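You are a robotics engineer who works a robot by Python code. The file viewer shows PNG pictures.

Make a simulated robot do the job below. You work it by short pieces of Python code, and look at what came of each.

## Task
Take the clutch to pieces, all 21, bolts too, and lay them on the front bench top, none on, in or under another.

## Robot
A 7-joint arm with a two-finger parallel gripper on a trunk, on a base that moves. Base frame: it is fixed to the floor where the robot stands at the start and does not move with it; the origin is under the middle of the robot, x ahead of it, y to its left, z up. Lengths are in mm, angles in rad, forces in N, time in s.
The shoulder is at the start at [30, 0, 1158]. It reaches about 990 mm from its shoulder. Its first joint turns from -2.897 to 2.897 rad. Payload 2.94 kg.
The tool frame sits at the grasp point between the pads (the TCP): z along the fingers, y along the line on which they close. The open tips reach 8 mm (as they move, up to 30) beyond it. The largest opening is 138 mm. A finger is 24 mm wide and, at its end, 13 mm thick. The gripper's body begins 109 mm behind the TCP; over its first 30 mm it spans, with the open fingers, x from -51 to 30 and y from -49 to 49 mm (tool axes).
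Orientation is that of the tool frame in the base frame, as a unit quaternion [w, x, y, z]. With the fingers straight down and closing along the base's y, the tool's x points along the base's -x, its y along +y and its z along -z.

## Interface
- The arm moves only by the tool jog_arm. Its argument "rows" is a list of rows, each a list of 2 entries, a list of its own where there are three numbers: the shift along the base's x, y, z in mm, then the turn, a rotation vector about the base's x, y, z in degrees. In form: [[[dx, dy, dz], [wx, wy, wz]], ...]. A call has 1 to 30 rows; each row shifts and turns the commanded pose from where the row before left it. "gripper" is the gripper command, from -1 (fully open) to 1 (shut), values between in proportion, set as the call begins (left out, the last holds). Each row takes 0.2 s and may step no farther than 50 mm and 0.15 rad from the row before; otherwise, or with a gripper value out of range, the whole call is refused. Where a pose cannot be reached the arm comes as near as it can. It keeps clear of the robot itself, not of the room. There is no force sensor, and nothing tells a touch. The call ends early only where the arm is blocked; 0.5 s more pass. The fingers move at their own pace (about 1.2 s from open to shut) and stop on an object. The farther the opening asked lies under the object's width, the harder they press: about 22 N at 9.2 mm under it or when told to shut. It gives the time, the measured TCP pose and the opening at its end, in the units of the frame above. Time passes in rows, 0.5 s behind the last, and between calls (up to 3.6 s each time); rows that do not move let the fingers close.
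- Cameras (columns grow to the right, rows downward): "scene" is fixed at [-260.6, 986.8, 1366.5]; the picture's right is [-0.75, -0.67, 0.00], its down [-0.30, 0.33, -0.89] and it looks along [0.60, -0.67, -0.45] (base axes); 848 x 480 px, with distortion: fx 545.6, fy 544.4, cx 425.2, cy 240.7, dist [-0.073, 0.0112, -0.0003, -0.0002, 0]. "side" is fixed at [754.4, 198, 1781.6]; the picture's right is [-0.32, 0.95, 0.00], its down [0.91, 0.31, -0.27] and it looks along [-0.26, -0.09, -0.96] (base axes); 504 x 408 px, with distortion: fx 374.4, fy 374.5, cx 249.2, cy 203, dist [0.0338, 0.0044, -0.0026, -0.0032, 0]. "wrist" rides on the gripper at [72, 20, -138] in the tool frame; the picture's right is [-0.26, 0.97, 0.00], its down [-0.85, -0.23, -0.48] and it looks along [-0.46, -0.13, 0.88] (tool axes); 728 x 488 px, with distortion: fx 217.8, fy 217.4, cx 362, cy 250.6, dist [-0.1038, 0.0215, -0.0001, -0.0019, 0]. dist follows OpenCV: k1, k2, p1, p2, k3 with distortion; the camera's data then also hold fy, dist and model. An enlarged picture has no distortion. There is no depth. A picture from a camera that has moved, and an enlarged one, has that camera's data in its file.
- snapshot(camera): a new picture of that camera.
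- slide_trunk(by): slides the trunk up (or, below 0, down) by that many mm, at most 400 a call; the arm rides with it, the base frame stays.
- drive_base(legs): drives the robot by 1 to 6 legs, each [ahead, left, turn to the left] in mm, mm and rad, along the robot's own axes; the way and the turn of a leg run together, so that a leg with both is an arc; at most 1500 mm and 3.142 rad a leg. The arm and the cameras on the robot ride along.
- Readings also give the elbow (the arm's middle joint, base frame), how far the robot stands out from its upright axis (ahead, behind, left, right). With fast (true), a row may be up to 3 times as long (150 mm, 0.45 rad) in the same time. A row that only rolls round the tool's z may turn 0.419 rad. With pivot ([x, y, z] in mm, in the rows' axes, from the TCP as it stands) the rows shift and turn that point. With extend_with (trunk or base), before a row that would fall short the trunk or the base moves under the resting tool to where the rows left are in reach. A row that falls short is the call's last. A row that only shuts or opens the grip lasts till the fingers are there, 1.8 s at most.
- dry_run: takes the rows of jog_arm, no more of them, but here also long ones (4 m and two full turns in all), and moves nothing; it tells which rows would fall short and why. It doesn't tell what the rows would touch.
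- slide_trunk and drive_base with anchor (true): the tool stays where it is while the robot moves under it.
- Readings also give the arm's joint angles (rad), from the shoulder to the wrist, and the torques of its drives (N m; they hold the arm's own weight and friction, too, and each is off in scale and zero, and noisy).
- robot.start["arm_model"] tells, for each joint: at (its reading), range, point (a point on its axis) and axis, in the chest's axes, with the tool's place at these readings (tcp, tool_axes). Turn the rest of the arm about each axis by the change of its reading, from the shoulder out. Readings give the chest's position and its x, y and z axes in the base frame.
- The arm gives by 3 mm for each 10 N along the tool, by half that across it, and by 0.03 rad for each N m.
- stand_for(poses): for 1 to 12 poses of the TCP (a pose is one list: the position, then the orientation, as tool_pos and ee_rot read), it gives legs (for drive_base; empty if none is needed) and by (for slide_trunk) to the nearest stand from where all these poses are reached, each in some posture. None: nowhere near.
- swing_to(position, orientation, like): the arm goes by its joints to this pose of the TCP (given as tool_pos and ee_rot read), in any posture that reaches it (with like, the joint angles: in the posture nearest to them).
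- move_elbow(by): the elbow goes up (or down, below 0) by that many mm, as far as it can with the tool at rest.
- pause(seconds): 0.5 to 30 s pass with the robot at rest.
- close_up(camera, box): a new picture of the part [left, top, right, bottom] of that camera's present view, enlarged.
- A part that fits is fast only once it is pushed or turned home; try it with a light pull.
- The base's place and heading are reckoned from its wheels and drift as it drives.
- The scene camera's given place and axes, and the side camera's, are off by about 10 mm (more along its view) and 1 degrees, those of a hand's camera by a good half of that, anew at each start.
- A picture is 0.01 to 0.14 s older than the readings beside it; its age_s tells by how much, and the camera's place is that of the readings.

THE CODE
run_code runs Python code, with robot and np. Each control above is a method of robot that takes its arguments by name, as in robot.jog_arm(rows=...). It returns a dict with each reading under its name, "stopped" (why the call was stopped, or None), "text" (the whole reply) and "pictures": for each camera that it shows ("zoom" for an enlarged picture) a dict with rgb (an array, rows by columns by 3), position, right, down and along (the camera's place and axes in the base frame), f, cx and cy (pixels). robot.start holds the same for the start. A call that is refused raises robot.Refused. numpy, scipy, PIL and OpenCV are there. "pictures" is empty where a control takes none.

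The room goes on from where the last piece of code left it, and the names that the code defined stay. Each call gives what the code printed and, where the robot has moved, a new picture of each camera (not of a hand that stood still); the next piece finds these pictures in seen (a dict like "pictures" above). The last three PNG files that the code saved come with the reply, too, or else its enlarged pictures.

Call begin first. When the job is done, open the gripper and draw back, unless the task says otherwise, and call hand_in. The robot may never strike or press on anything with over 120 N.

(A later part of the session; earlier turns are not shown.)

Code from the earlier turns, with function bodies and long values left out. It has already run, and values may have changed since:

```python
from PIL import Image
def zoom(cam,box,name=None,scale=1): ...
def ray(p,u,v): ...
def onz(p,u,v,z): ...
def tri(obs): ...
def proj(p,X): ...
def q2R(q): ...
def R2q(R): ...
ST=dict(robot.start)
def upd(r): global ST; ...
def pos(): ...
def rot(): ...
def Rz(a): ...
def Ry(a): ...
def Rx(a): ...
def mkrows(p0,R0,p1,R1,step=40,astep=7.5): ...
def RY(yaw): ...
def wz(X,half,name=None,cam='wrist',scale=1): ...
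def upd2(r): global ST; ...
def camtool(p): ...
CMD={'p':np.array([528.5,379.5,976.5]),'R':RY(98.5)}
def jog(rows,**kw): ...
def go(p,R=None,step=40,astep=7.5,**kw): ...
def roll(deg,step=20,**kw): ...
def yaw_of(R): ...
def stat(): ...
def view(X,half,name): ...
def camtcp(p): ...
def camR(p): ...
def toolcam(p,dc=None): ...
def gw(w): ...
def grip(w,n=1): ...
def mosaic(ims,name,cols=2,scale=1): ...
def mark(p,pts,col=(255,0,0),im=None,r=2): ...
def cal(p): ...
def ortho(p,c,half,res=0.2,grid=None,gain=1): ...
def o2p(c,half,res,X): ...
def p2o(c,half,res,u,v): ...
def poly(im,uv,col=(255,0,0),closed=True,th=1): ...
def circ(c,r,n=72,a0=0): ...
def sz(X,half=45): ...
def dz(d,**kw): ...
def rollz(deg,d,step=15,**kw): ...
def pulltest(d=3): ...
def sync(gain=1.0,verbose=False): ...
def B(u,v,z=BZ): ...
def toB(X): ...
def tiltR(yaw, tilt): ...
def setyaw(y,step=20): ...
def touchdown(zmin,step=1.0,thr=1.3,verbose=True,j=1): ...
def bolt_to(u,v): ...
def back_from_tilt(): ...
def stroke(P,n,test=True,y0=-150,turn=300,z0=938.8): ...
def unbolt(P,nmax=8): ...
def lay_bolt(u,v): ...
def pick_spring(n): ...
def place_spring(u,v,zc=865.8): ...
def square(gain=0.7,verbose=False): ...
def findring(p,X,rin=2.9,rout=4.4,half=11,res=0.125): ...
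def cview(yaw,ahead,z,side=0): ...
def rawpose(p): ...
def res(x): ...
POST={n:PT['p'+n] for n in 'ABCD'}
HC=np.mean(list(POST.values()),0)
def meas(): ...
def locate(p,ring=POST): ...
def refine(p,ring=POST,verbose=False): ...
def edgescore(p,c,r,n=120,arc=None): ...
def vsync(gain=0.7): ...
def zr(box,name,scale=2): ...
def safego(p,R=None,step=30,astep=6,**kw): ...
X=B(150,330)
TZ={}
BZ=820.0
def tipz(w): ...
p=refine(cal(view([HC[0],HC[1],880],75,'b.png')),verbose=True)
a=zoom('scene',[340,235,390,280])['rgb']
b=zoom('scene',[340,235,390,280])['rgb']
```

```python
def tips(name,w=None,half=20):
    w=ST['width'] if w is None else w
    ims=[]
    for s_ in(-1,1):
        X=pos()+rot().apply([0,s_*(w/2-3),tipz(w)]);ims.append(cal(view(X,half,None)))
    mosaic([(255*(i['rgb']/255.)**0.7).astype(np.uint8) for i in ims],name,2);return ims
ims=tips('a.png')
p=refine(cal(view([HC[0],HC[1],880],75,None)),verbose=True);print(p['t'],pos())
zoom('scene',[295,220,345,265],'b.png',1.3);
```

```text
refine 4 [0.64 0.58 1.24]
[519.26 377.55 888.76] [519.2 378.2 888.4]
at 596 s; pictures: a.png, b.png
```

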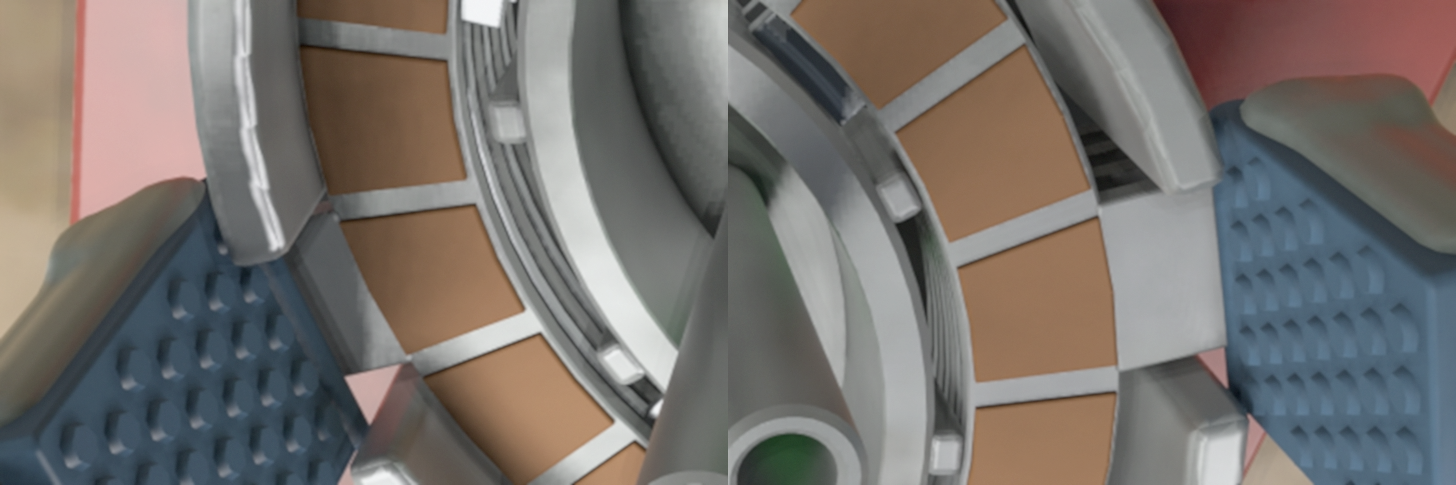

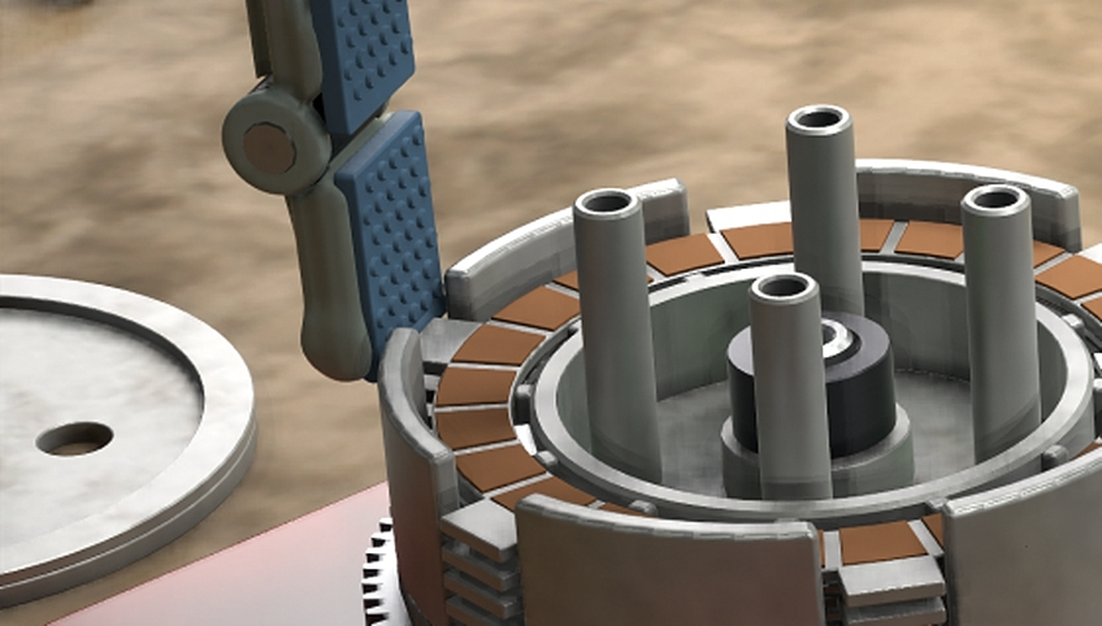

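```python
ims=[]
go(CMD['p']+[-0.9,-0.5,0]);stat()
for k in range(4):
    dz(3.5,step=2);stat();ims.append(zoom('scene',[297,220,383,280])['rgb'])
    if ST['joint torques'][1]<-27:break
mosaic(ims,'a.png',2,0.9)
```

```text
t 596.7 cmd [517.26 376.92 890.9 ] yaw -60.8 err [ 1.84  1.28 -2.3 ] [ 0.18 -0.37  0.13] w 123.2 q [-0.564, 0.702, -0.262, 1.792, 0.272, 0.675, 1.36] tq [0.3, -24.9, -1.17, -6.21, 0.16, 0.87, 0.07]
t 597.5 cmd [517.26 376.92 894.4 ] yaw -60.8 err [ 1.64  0.48 -4.2 ] [ 0.18 -0.37  0.39] w 123.0 q [-0.567, 0.696, -0.265, 1.791, 0.269, 0.681, 1.363] tq [-0.29, -26.55, -1.96, -7.74, 0.05, 0.46, 0.1]
t 598.3 cmd [517.26 376.92 897.9 ] yaw -60.8 err [4.24 2.38 0.8 ] [ 0.18 -0.37  0.13] w 117.4 q [-0.569, 0.688, -0.271, 1.778, 0.264, 0.705, 1.367] tq [-0.45, -18.1, -1.14, -1.95, -0.13, 1.1, 0.02]
t 599.3 cmd [517.26 376.92 901.4 ] yaw -60.8 err [ 0.94  1.88 -1.  ] [-0.1   0.06  0.29] w 117.1 q [-0.572, 0.684, -0.274, 1.778, 0.258, 0.719, 1.372] tq [0.41, -21.29, -1.49, -5.76, 0.05, -0.09, 0.0]
t 600.0 cmd [517.26 376.92 904.9 ] yaw -60.8 err [-0.16  0.08  0.2 ] [-0.1   0.06  0.29] w 117.1 q [-0.574, 0.677, -0.276, 1.778, 0.257, 0.726, 1.374] tq [0.02, -21.83, -1.69, -6.2, -0.02, 0.1, 0.07]
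at 600 s; pictures: scene, wrist, side, a.png
```

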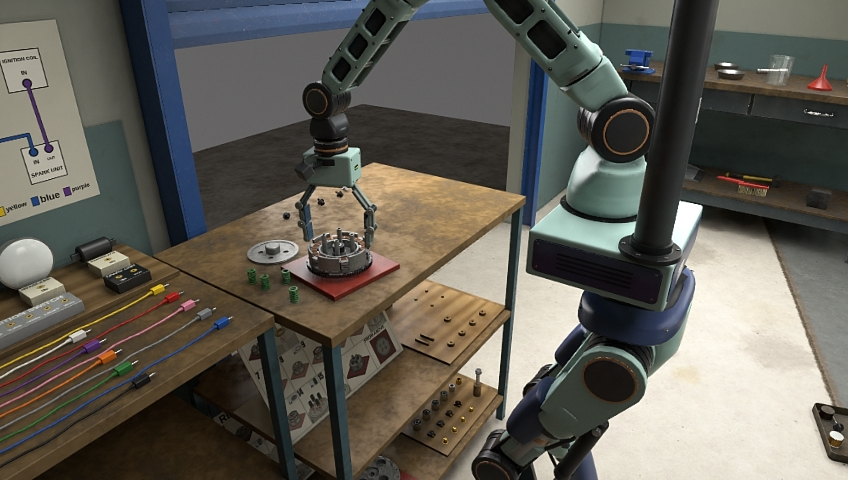

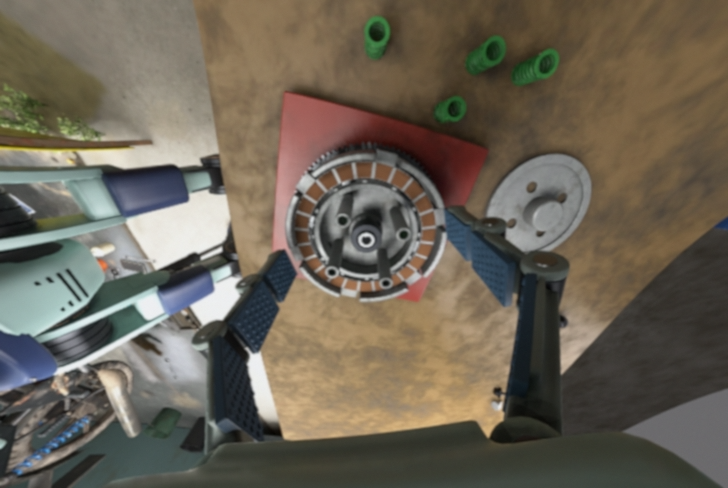

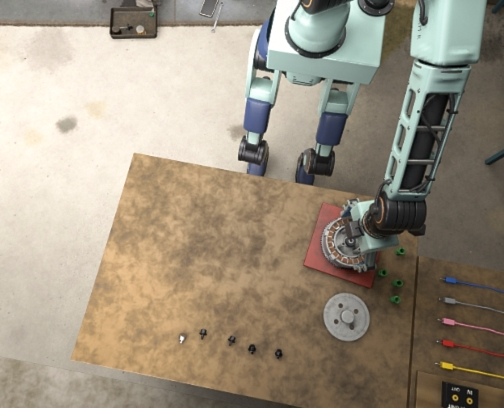

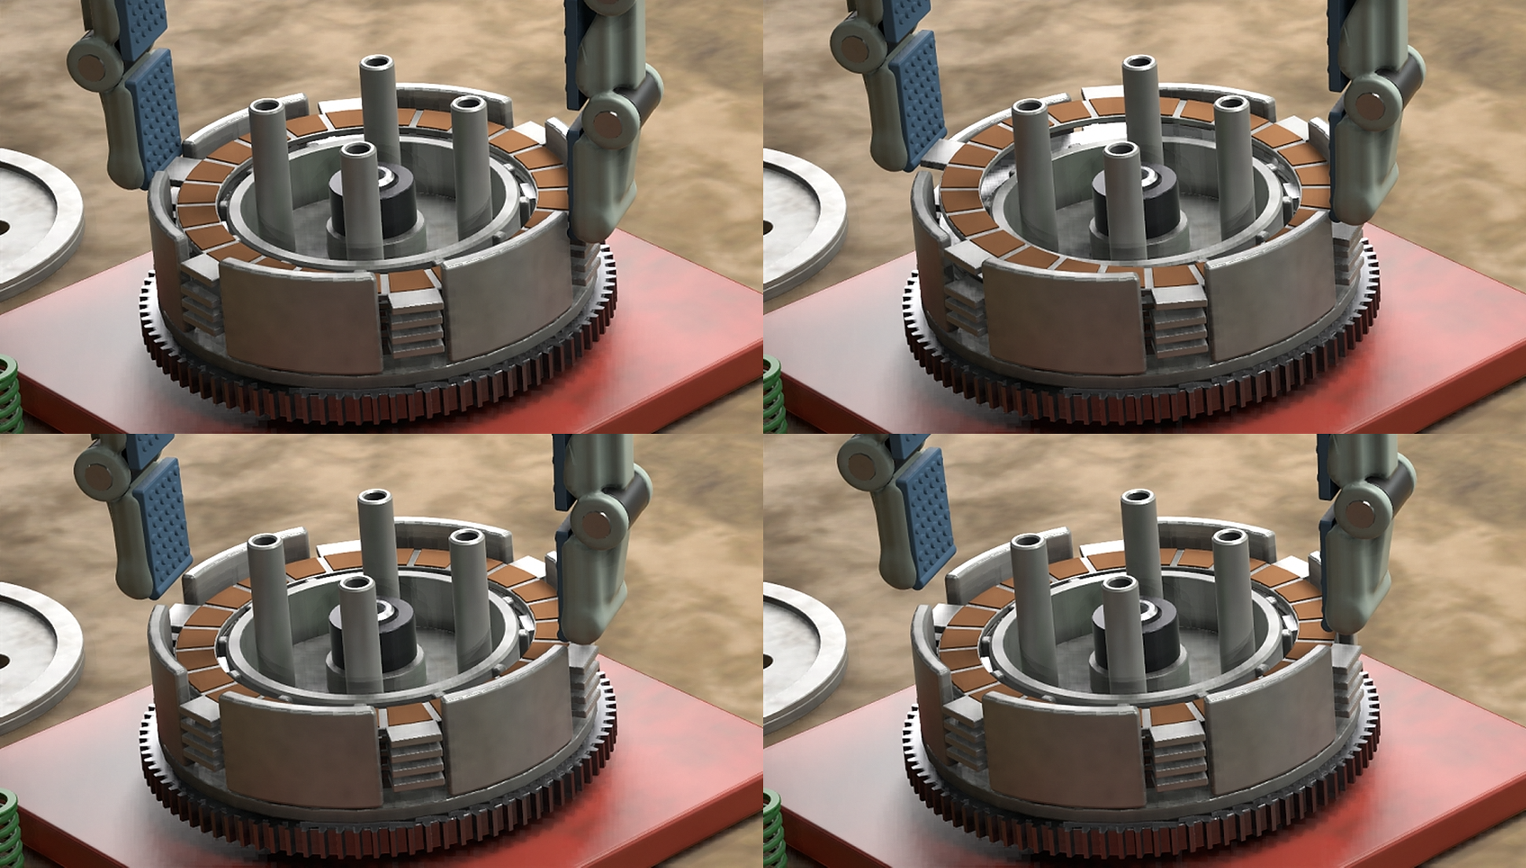

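```python
grip(130);go([HC[0],HC[1],945],step=15);setyaw(0);grip(60);square();go([HC[0],HC[1],938],step=8);print(vsync());square()
grip(33);go([HC[0],HC[1],936]);go([HC[0],HC[1],914],step=6)
p=refine(cal(view([HC[0],HC[1],890],45,None)),verbose=True);print(p['t'],pos())
CMD['p'][:2]=0.7*p['t'][:2]+0.3*pos()[:2]
go([HC[0],HC[1],902.5],step=3);stat()
grip(0);stat()
p=refine(cal(view([HC[0],HC[1],890],40,'b.png')),verbose=True);print(p['t'],pos())
t0=ST['joint torques'][1];ims=[]
for k in range(4):
    dz(2);stat();ims.append(zoom('scene',[297,215,397,305])['rgb'])
    if pos()[2]>906.5:break
mosaic(ims,'a.png',2,0.9)
```

```text
[ 0.2   1.26 -0.12]
refine 3 [0.75 0.09 1.89]
[518.94 375.96 914.97] [518.6 376.1 913.9]
t 609.1 cmd [518.16 377.22 902.5 ] yaw 0.0 err [-0.16  1.48  0.4 ] [ 0.11 -0.23  0.11] w 32.2 q [-0.396, 0.66, -0.04, 1.787, 0.038, 0.691, 0.487] tq [-0.16, -21.71, -0.32, -5.82, -0.01, -0.07, 0.09]
t 609.6 cmd [518.16 377.22 902.5 ] yaw 0.0 err [-0.26  1.08  0.3 ] [ 0.11 -0.23  0.11] w 24.0 q [-0.396, 0.66, -0.04, 1.789, 0.038, 0.691, 0.487] tq [-0.2, -21.81, 0.08, -6.57, 0.11, -0.14, 0.08]
refine 2 [-0.1  -0.09  0.72]
[517.48 377.13 902.28] [517.9 378.3 902.8]
t 610.0 cmd [518.16 377.22 904.5 ] yaw 0.0 err [-0.26  1.08 -1.7 ] [ 0.11 -0.23  0.11] w 24.0 q [-0.394, 0.658, -0.04, 1.789, 0.038, 0.691, 0.485] tq [0.22, -25.78, 0.03, -7.03, 0.1, 0.23, 0.02]
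t 610.4 cmd [518.16 377.22 906.5 ] yaw 0.0 err [-0.16  1.18 -3.7 ] [ 0.   -0.    0.11] w 24.0 q [-0.394, 0.658, -0.04, 1.787, 0.038, 0.695, 0.485] tq [-0.04, -28.25, 0.02, -9.26, 0.12, -0.33, 0.06]
t 610.9 cmd [518.16 377.22 908.5 ] yaw 0.0 err [-0.26  0.68  0.5 ] [ 0.11 -0.23 -0.  ] w 24.0 q [-0.396, 0.646, -0.04, 1.785, 0.037, 0.707, 0.487] tq [0.12, -22.43, -0.25, -7.3, 0.07, -0.46, 0.01]
at 611 s; pictures: scene, wrist, side, b.png, a.png
```

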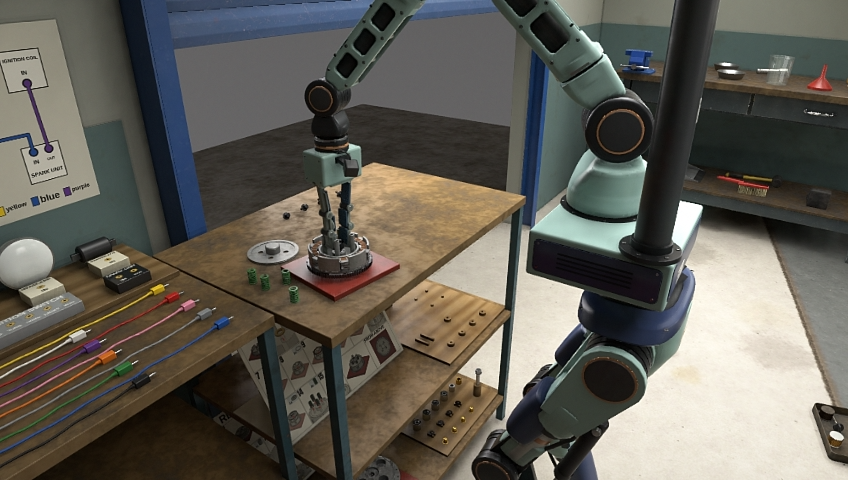

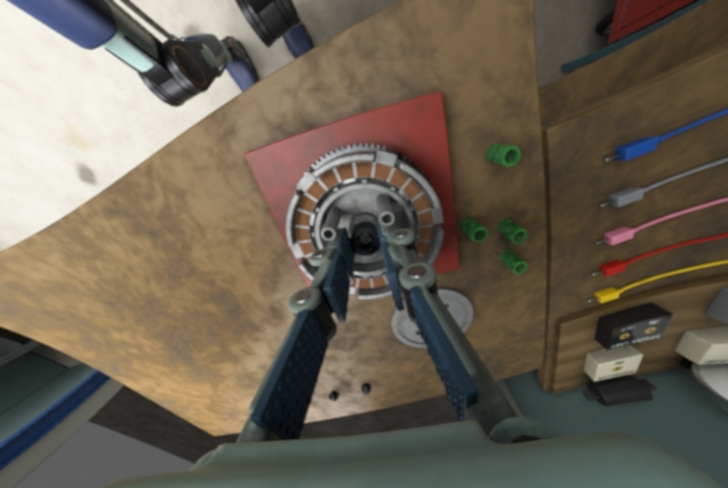

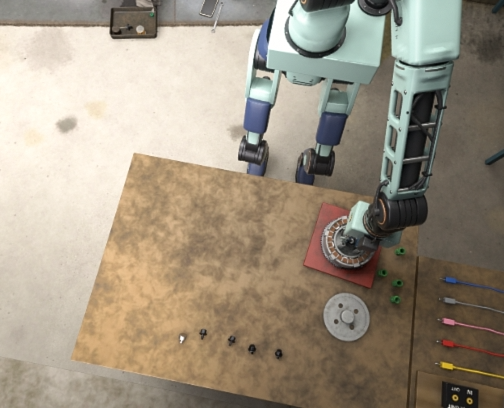

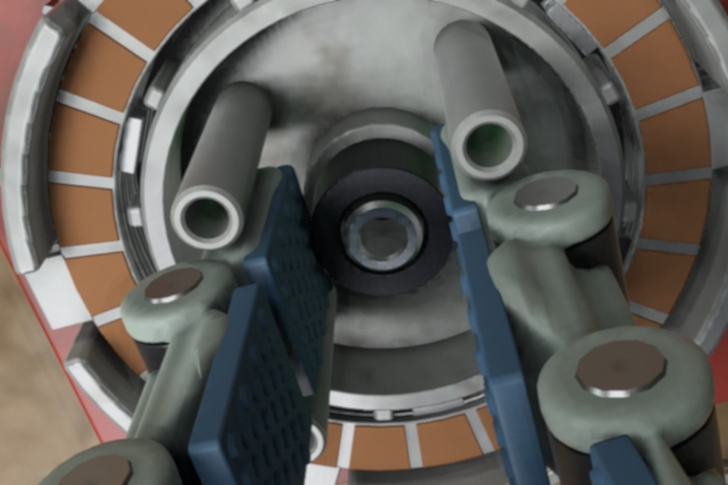

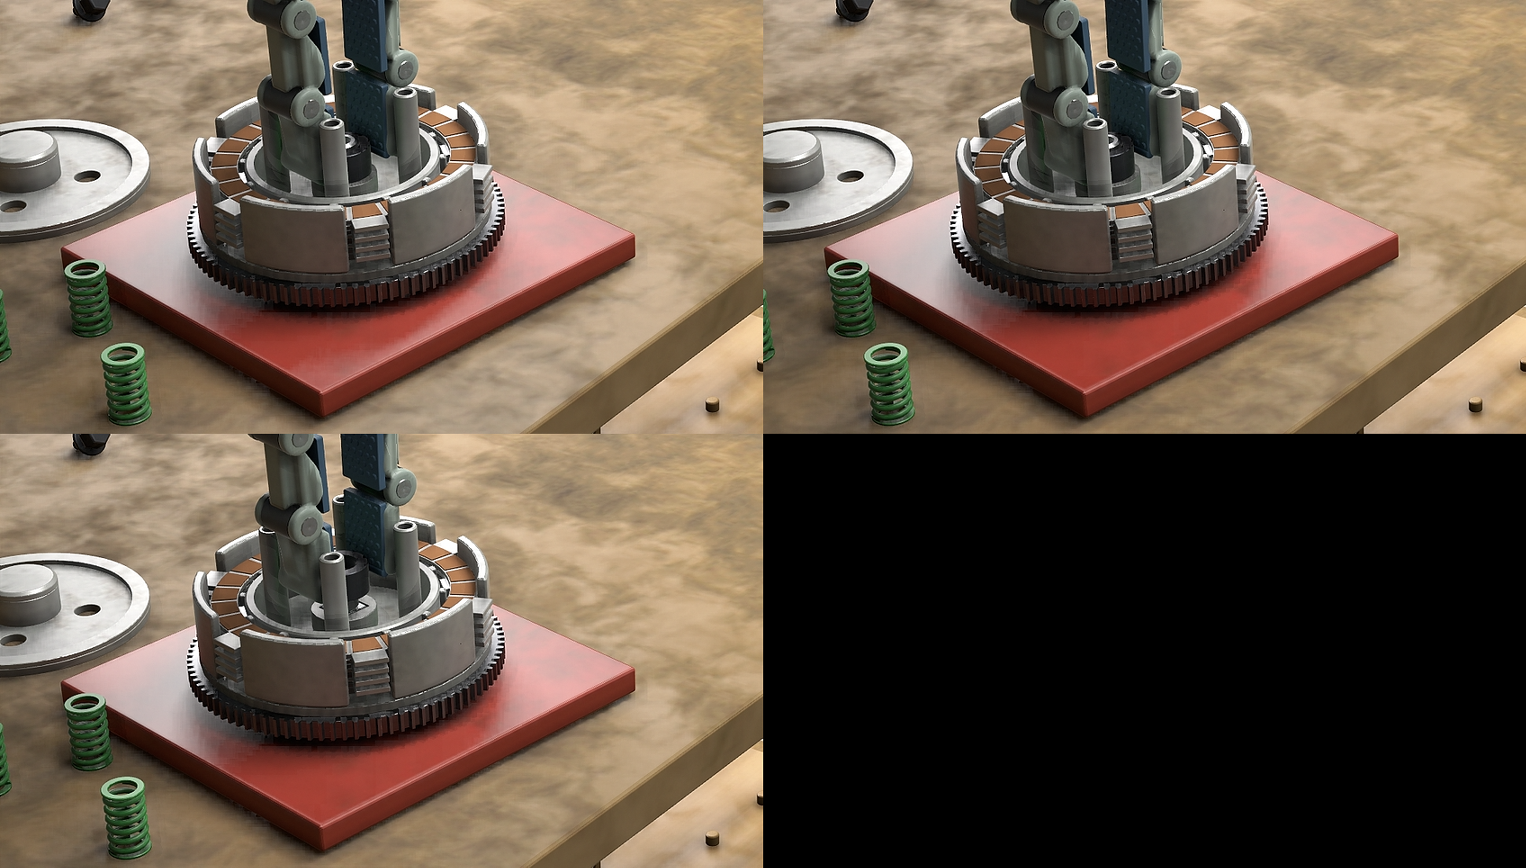

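```python
dz(14,step=4);stat();dz(55,step=12)
zoom('scene',[305,195,375,265],'a.png')
X=B(58,468);go([X[0],X[1],975]);setyaw(8.4);go([X[0],X[1],875],step=25);sync();square();go([X[0],X[1],861],step=6)
print(touchdown(850));dz(1);grip(36);dz(35,step=12);go([X[0],X[1],975])
go([HC[0]+40,HC[1]-18,975],gripper=gw(100));setyaw(0);go([HC[0]+40,HC[1]-18,950]);sync()
pa=refine(cal(view([HC[0],HC[1],875],70,'b.png')),verbose=True)
```

```text
t 612.2 cmd [518.16 377.22 922.5 ] yaw 0.0 err [ 0.44 -0.82 -0.5 ] [ 0.11 -0.23 -0.  ] w 24.0 q [-0.394, 0.621, -0.042, 1.782, 0.037, 0.735, 0.485] tq [-0.07, -22.06, -0.38, -6.47, -0.04, 0.15, 0.09]
  z 860.0 meas 860.7 tq -18.07
  z 859.0 meas 859.1 tq -17.96
  z 858.0 meas 859.2 tq -18.48
  z 857.0 meas 856.8 tq -17.89
  z 856.0 meas 856.3 tq -17.78
  z 855.0 meas 854.6 tq -17.96
  z 854.0 meas 854.5 tq -16.25
True
refine 4 [ 0.89 -0.36  0.29]
at 627 s; pictures: scene, wrist, side, a.png, b.png
```

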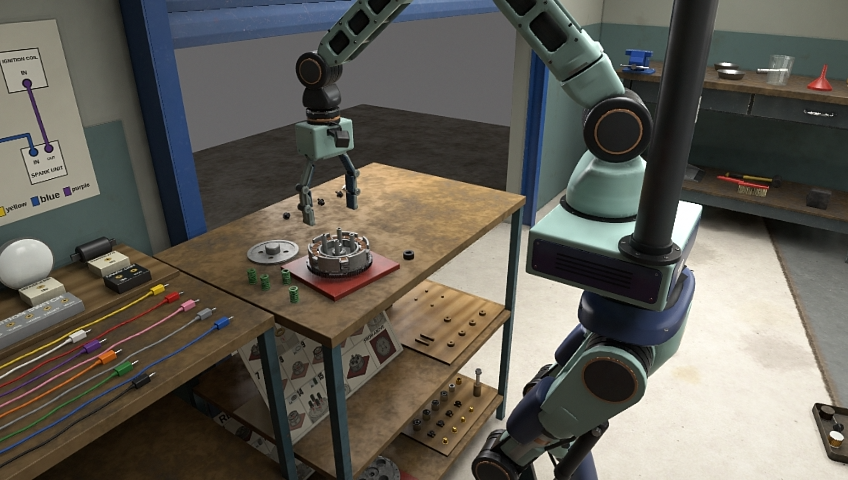

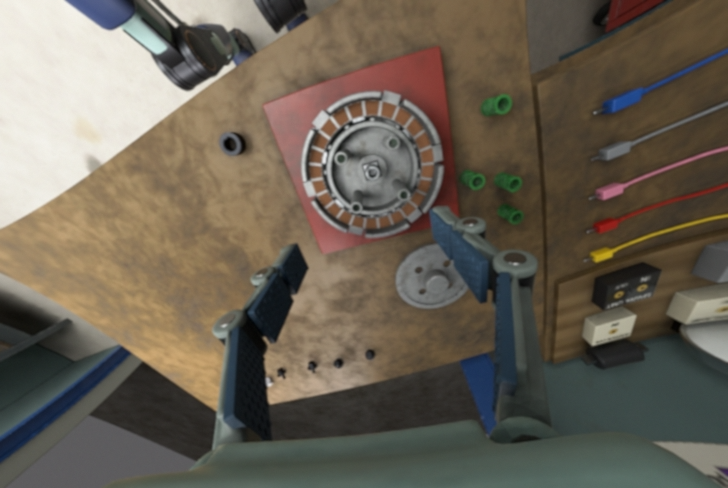

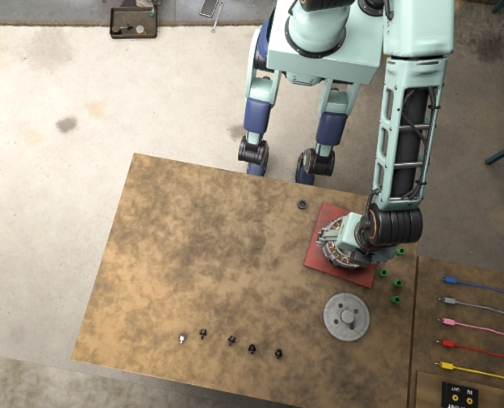

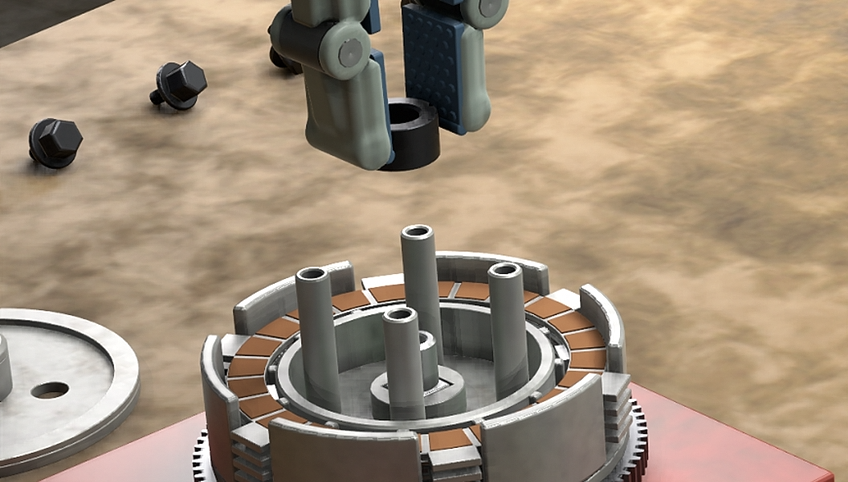

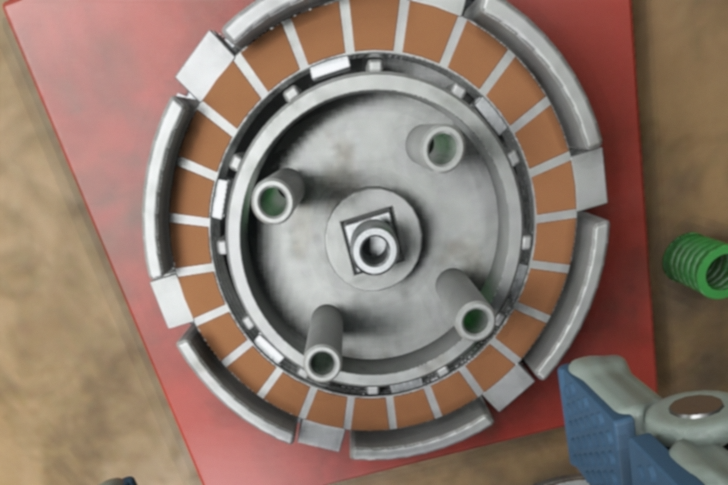

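```python
go([HC[0],HC[1],950]);setyaw(-45);grip(78);square();go([HC[0],HC[1],940],step=8);print(vsync());square()
go([HC[0],HC[1],912.5],step=6);stat()
p=refine(cal(view([HC[0],HC[1],890],45,None)),verbose=True);print(p['t'],pos())
e=HC[:2]-(0.7*p['t'][:2]+0.3*pos()[:2])
if np.linalg.norm(e)>0.6: CMD['p'][:2]=HC[:2]-e;go([HC[0],HC[1],912.5])
grip(0);stat()
t0=ST['joint torques'][1];ims=[]
for d in(3,3,4,6):
    dz(d,step=2);stat();ims.append(zoom('scene',[297,210,387,290])['rgb'])
    if t0-ST['joint torques'][1]>9:break
mosaic(ims,'a.png',2,0.9)
```

```text
[ 1.59 -1.6   0.91]
t 631.3 cmd [518.16 377.22 912.5 ] yaw -45.0 err [ 0.14  1.48 -1.  ] [ 0.04  0.11 -0.18] w 77.8 q [-0.552, 0.658, -0.244, 1.78, 0.223, 0.73, 1.129] tq [0.38, -22.52, -1.25, -5.91, 0.02, -0.07, 0.03]
refine 4 [1.14 0.12 0.99]
[517.68 377.46 913.16] [518.3 378.7 911.5]
t 632.8 cmd [518.16 377.22 912.5 ] yaw -45.0 err [ 0.34  0.88 -0.9 ] [ 0.11 -0.04  0.33] w 65.8 q [-0.546, 0.658, -0.241, 1.78, 0.223, 0.73, 1.121] tq [0.01, -21.41, -1.49, -6.15, -0.05, 0.11, 0.11]
t 633.6 cmd [518.16 377.22 915.5 ] yaw -45.0 err [ 0.94 -0.42 -2.8 ] [ 0.11 -0.04  0.33] w 65.8 q [-0.548, 0.653, -0.243, 1.78, 0.222, 0.733, 1.121] tq [0.28, -24.18, -1.44, -7.33, 0.03, 0.25, -0.01]
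t 634.2 cmd [518.16 377.22 918.5 ] yaw -45.0 err [ 0.64  0.48 -2.  ] [ 0.11 -0.04  0.33] w 65.8 q [-0.548, 0.648, -0.244, 1.778, 0.22, 0.738, 1.122] tq [0.05, -24.04, -1.59, -7.44, -0.03, 0.11, 0.07]
t 635.0 cmd [518.16 377.22 922.5 ] yaw -45.0 err [ 0.34 -0.02 -0.7 ] [-0.   -0.    0.23] w 65.8 q [-0.55, 0.641, -0.246, 1.775, 0.216, 0.752, 1.126] tq [0.22, -23.4, -1.37, -7.18, 0.09, -0.12, -0.01]
t 635.9 cmd [518.16 377.22 928.5 ] yaw -45.0 err [-0.16  0.88 -0.1 ] [0.04 0.11 0.44] w 65.8 q [-0.553, 0.628, -0.25, 1.775, 0.213, 0.764, 1.129] tq [0.59, -23.8, -1.52, -7.66, 0.01, 0.15, -0.01]
at 636 s; pictures: scene, wrist, side, a.png
```

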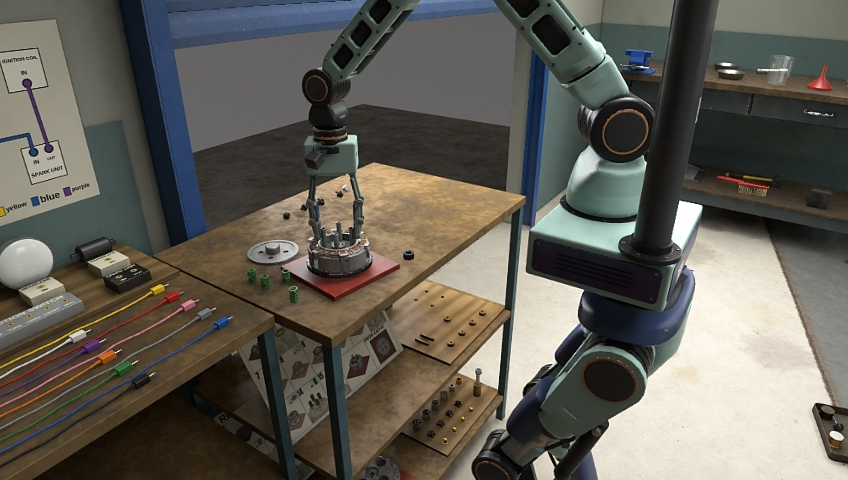

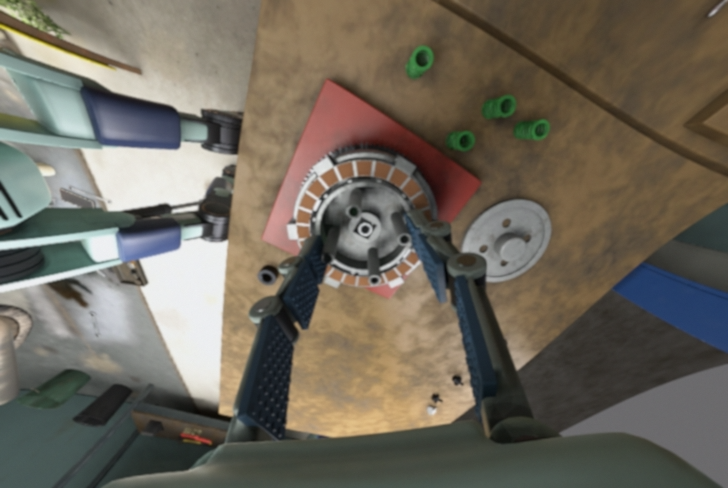

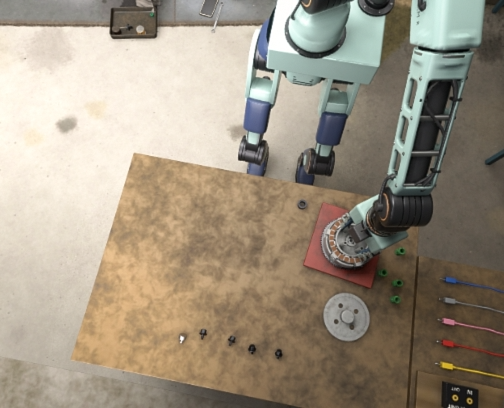

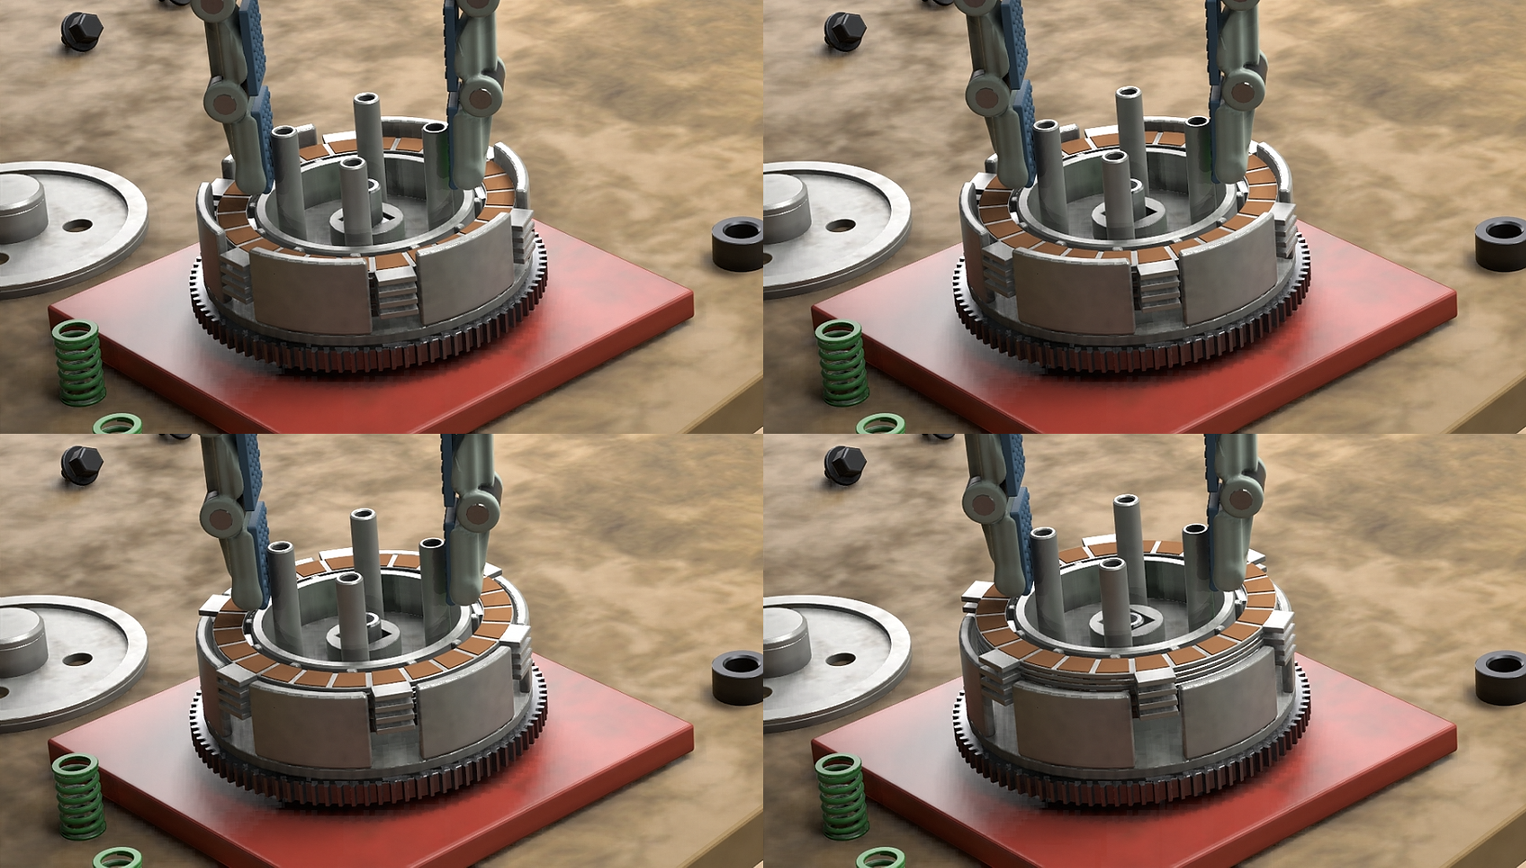

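```python
dz(18,step=3);stat();dz(50,step=8)
zoom('scene',[297,185,387,285],'a.png',1.3)
HX=B(105,325);go([HX[0],HX[1],995],step=22);setyaw(-33,step=6)
go([HX[0],HX[1],905],step=15);sync();square();go([HX[0],HX[1],890],step=5);stat()
p=wz(HX+[0,0,30],70,'b.png',cam='scene')
```

```text
t 637.4 cmd [518.16 377.22 946.5 ] yaw -45.0 err [ 1.44 -0.22 -1.1 ] [0.15 0.06 0.44] w 65.8 q [-0.56, 0.599, -0.257, 1.768, 0.202, 0.799, 1.136] tq [0.02, -23.53, -1.66, -7.85, -0.04, 0.12, 0.08]
t 646.0 cmd [520.4  104.85 890.  ] yaw -33.0 err [0.4  0.05 2.1 ] [ 0.01 -0.36  0.37] w 65.8 q [0.0, 0.581, -0.253, 2.019, 0.258, 0.565, 0.293] tq [0.13, -21.6, -1.52, -6.23, -0.05, 0.18, 0.06]
at 646 s; pictures: scene, wrist, side, a.png, b.png
```

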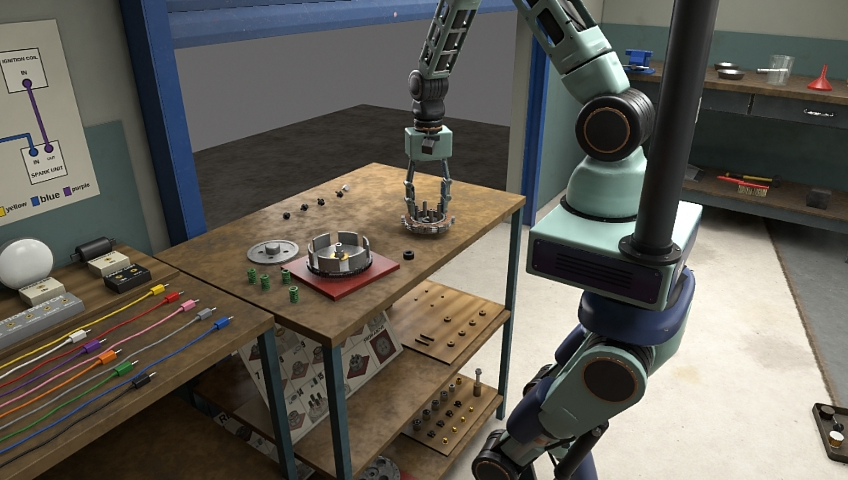

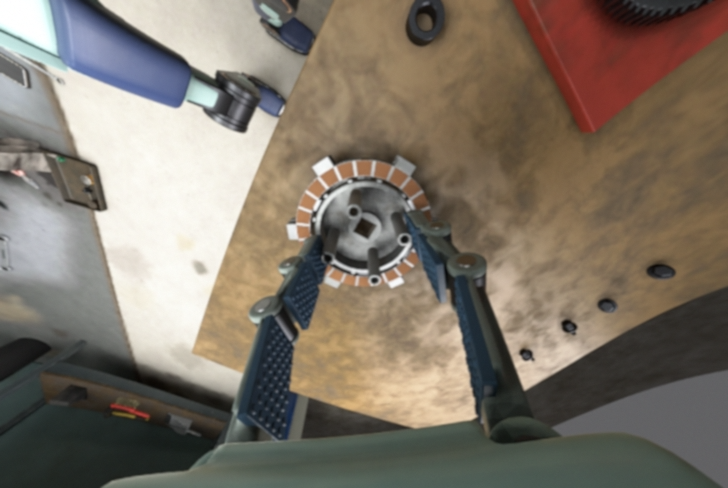

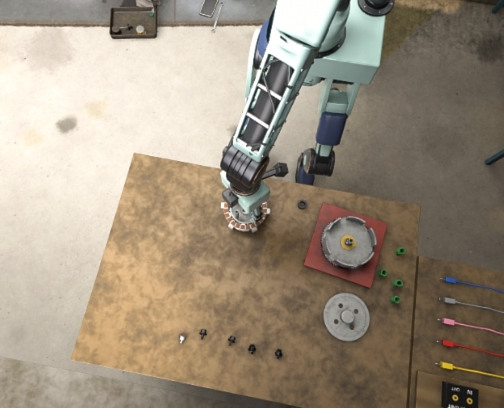

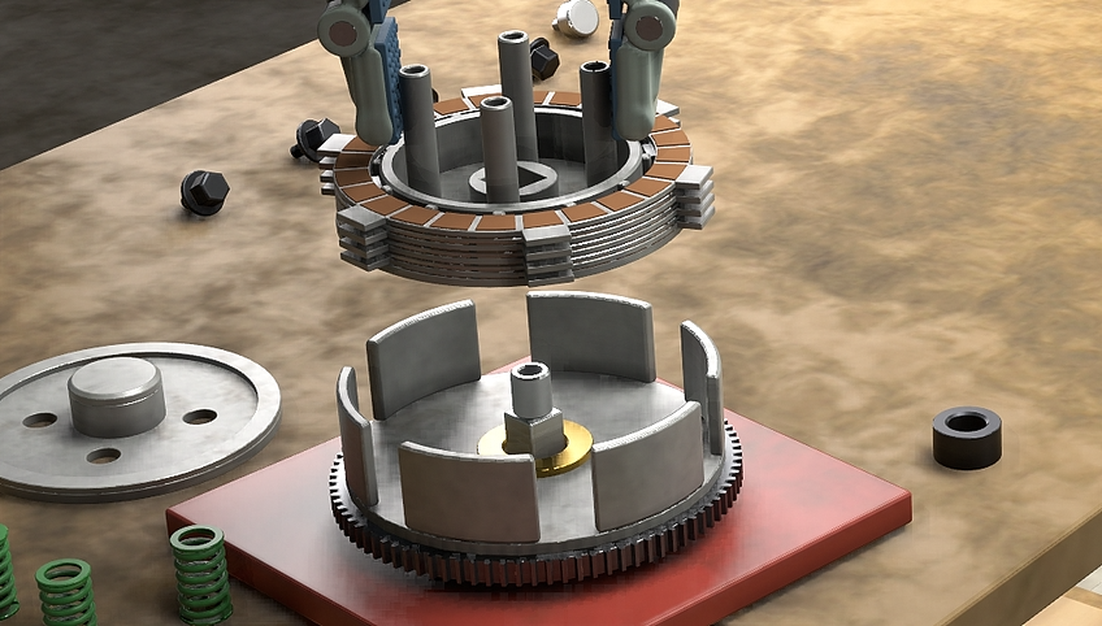

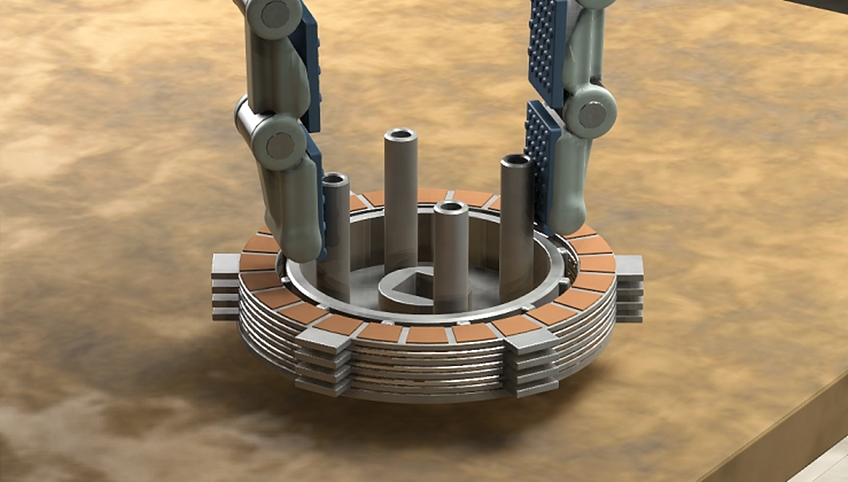

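```python
go([HX[0],HX[1],883],step=4);print(touchdown(870,step=1.5,thr=1.8));dz(-0.5);stat()
grip(80);dz(35,step=8);grip(135);sync()
setyaw(-48.5);square()
POST2={n:np.r_[HX[:2]+Rz(12).apply(POST[n]-HC)[:2],869.] for n in 'ABCD'}
VS=[]
for y,a,z in((-48.5,0,900),(-48.5,-45,905),(131.5,0,900),(131.5,-45,905),(41.5,0,900),(41.5,30,905)):
    go(np.r_[CMD['p'][:2],910]);setyaw(y);go(np.r_[HX[:2],z]+RY(y).apply([a,0,0]));VS.append(cal(view([HX[0],HX[1],850],80,None)))
obs={n:[] for n in 'ABCD'}
for p in VS:
    for n in 'ABCD':
        X,sc_=findring(p,POST2[n])
        if sc_>0.8:obs[n].append((p,*proj(p,X)[0]))
for n in 'ABCD':
    X,r=tri(obs[n]);POST2[n]=X;print(n,X,r)
H2=np.mean(list(POST2.values()),0);print(H2)
```

```text
z 881.5 meas 882.6 tq -21.37
  z 880.0 meas 882.0 tq -21.57
  z 878.5 meas 881.3 tq -21.57
  z 877.0 meas 878.6 tq -21.47
  z 875.5 meas 877.6 tq -21.59
  z 874.0 meas 877.4 tq -20.32
  z 872.5 meas 877.4 tq -16.43
True
t 650.4 cmd [520.4  104.85 872.  ] yaw -33.0 err [0.8  0.55 5.4 ] [-0.13 -0.44  0.37] w 65.8 q [0.01, 0.616, -0.239, 2.016, 0.271, 0.532, 0.284] tq [1.01, -14.88, -1.14, -3.37, -0.11, -0.07, -0.09]
A [505.7   82.34 869.8 ] [0.67, 0.96, 0.85, 0.93, 0.16, 1.02]
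B [497.56 120.32 869.71] [0.57, 1.07, 0.93, 1.05, 0.26, 1.11]
C [535.53 128.46 869.69] [0.62, 0.89, 0.97, 0.86, 0.23, 1.16]
D [543.65  90.53 869.79] [0.66, 0.87, 0.9, 0.77, 0.05, 1.05]
[520.61 105.41 869.75]
at 666 s; pictures: scene, wrist, side, 1001_zoom.png, 1006_zoom.png, 1010_zoom.png
```

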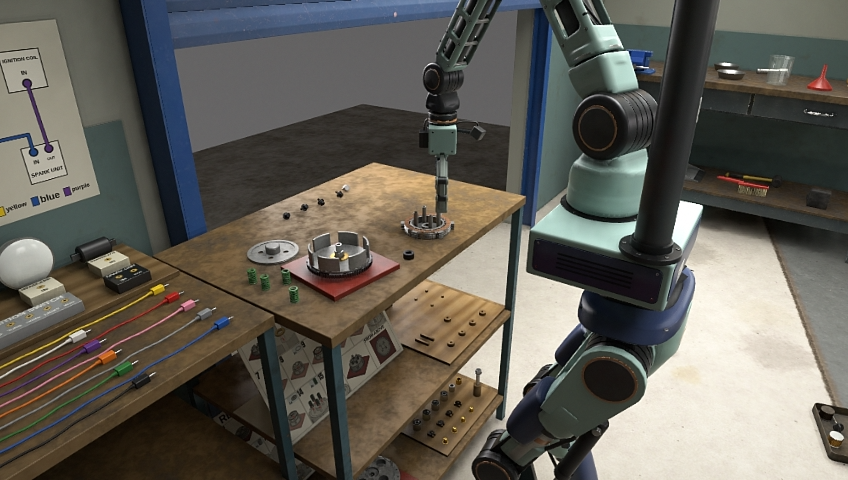

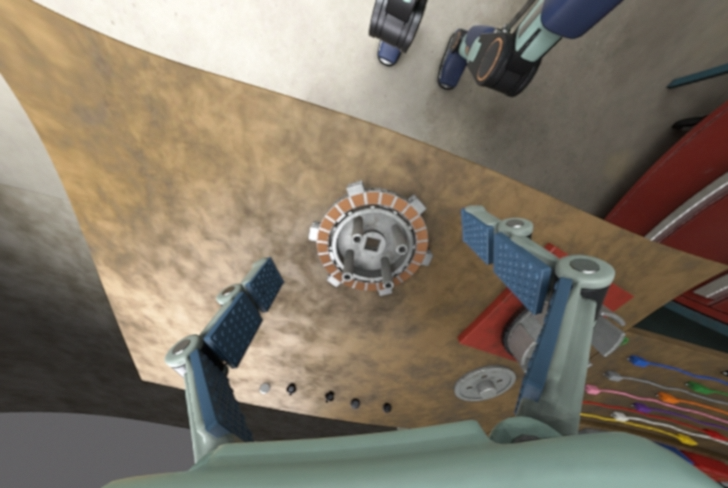

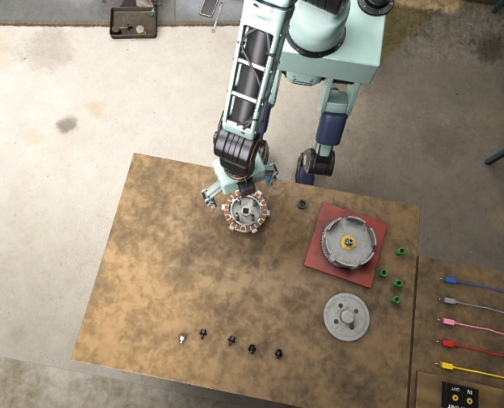

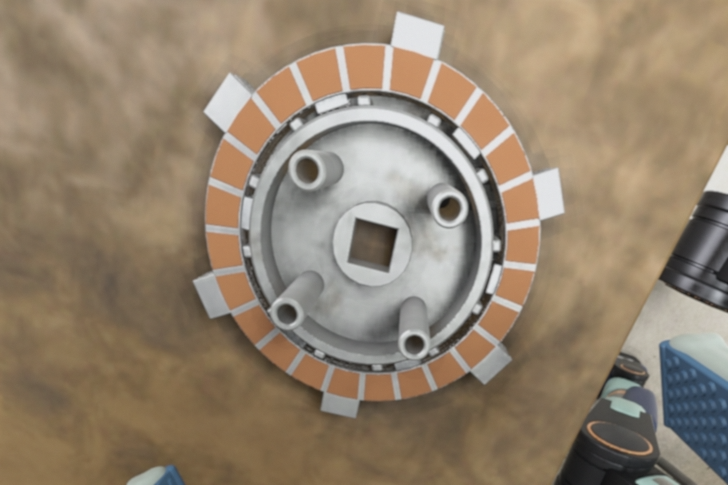

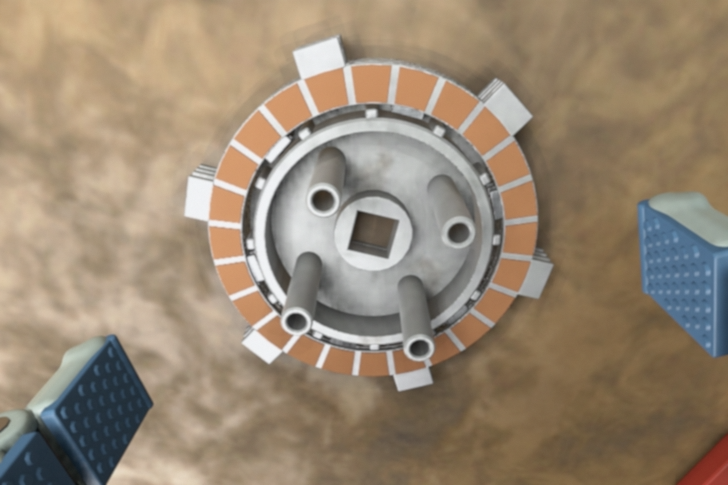

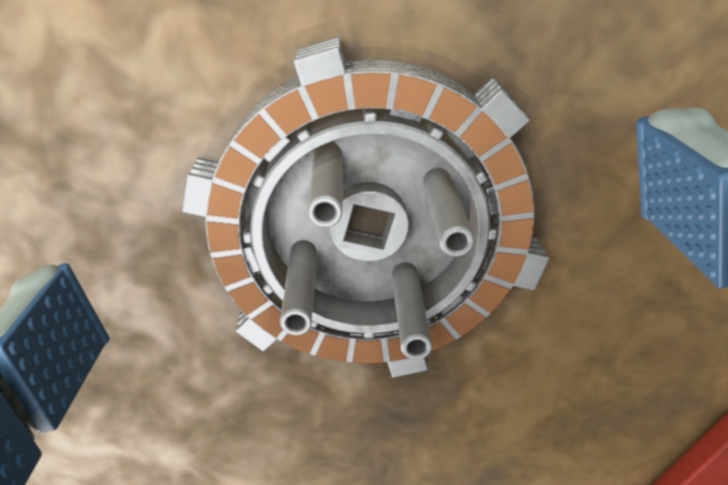

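```python
def vsync2(gain=0.7,name=None):
    m=meas();p=refine(cal(view([H2[0],H2[1],855],72,name)),POST2)
    e=np.r_[gain*p['t'][:2]+(1-gain)*m[:2],0.5*(p['t'][2]+m[2])]-CMD['p'];CMD['p']=CMD['p']+e;return p
def hubortho(p,z,name,half=70,res=0.14,ang=41.5,rs=(54.5,62.5)):
    c=np.r_[H2[:2],z];im=ortho(p,c,half,res)
    for r in rs:poly(im,o2p(c,half,res,circ(c,r)))
    poly(im,o2p(c,half,res,circ(c,68,2,ang)))
    if name:Image.fromarray(im).save(name)
    return im
hubortho(refine(VS[1],POST2),840.3,'b.png')
go(np.r_[CMD['p'][:2],910]);setyaw(-48.5);go([H2[0],H2[1],900]);square();go([H2[0],H2[1],868],step=10);vsync2();square()
go([H2[0],H2[1],851.5],step=4);grip(129);stat()
p=refine(cal(view([H2[0],H2[1],855],72,None)),POST2,True);print(p['t'],pos())
def szh(name=None,half=50,z=838,scale=1.5):
    s_=upd2(robot.snapshot(camera='scene'))
    return zoom('scene',[396,207,460,243],name,scale)
szh('a.png');
```

```text
t 671.6 cmd [520.61 105.41 851.5 ] yaw -48.5 err [ 0.59 -0.01 -0.1 ] [ 0.01 -0.26  0.09] w 128.8 q [-0.024, 0.686, -0.281, 2.011, 0.382, 0.494, 0.463] tq [0.11, -20.05, -1.56, -4.46, 0.0, 0.05, 0.05]
refine 4 [0.08 1.25 1.41]
[520.74 105.03 852.81] [521.2 105.4 851.4]
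at 672 s; pictures: scene, wrist, side, b.png, a.png
```

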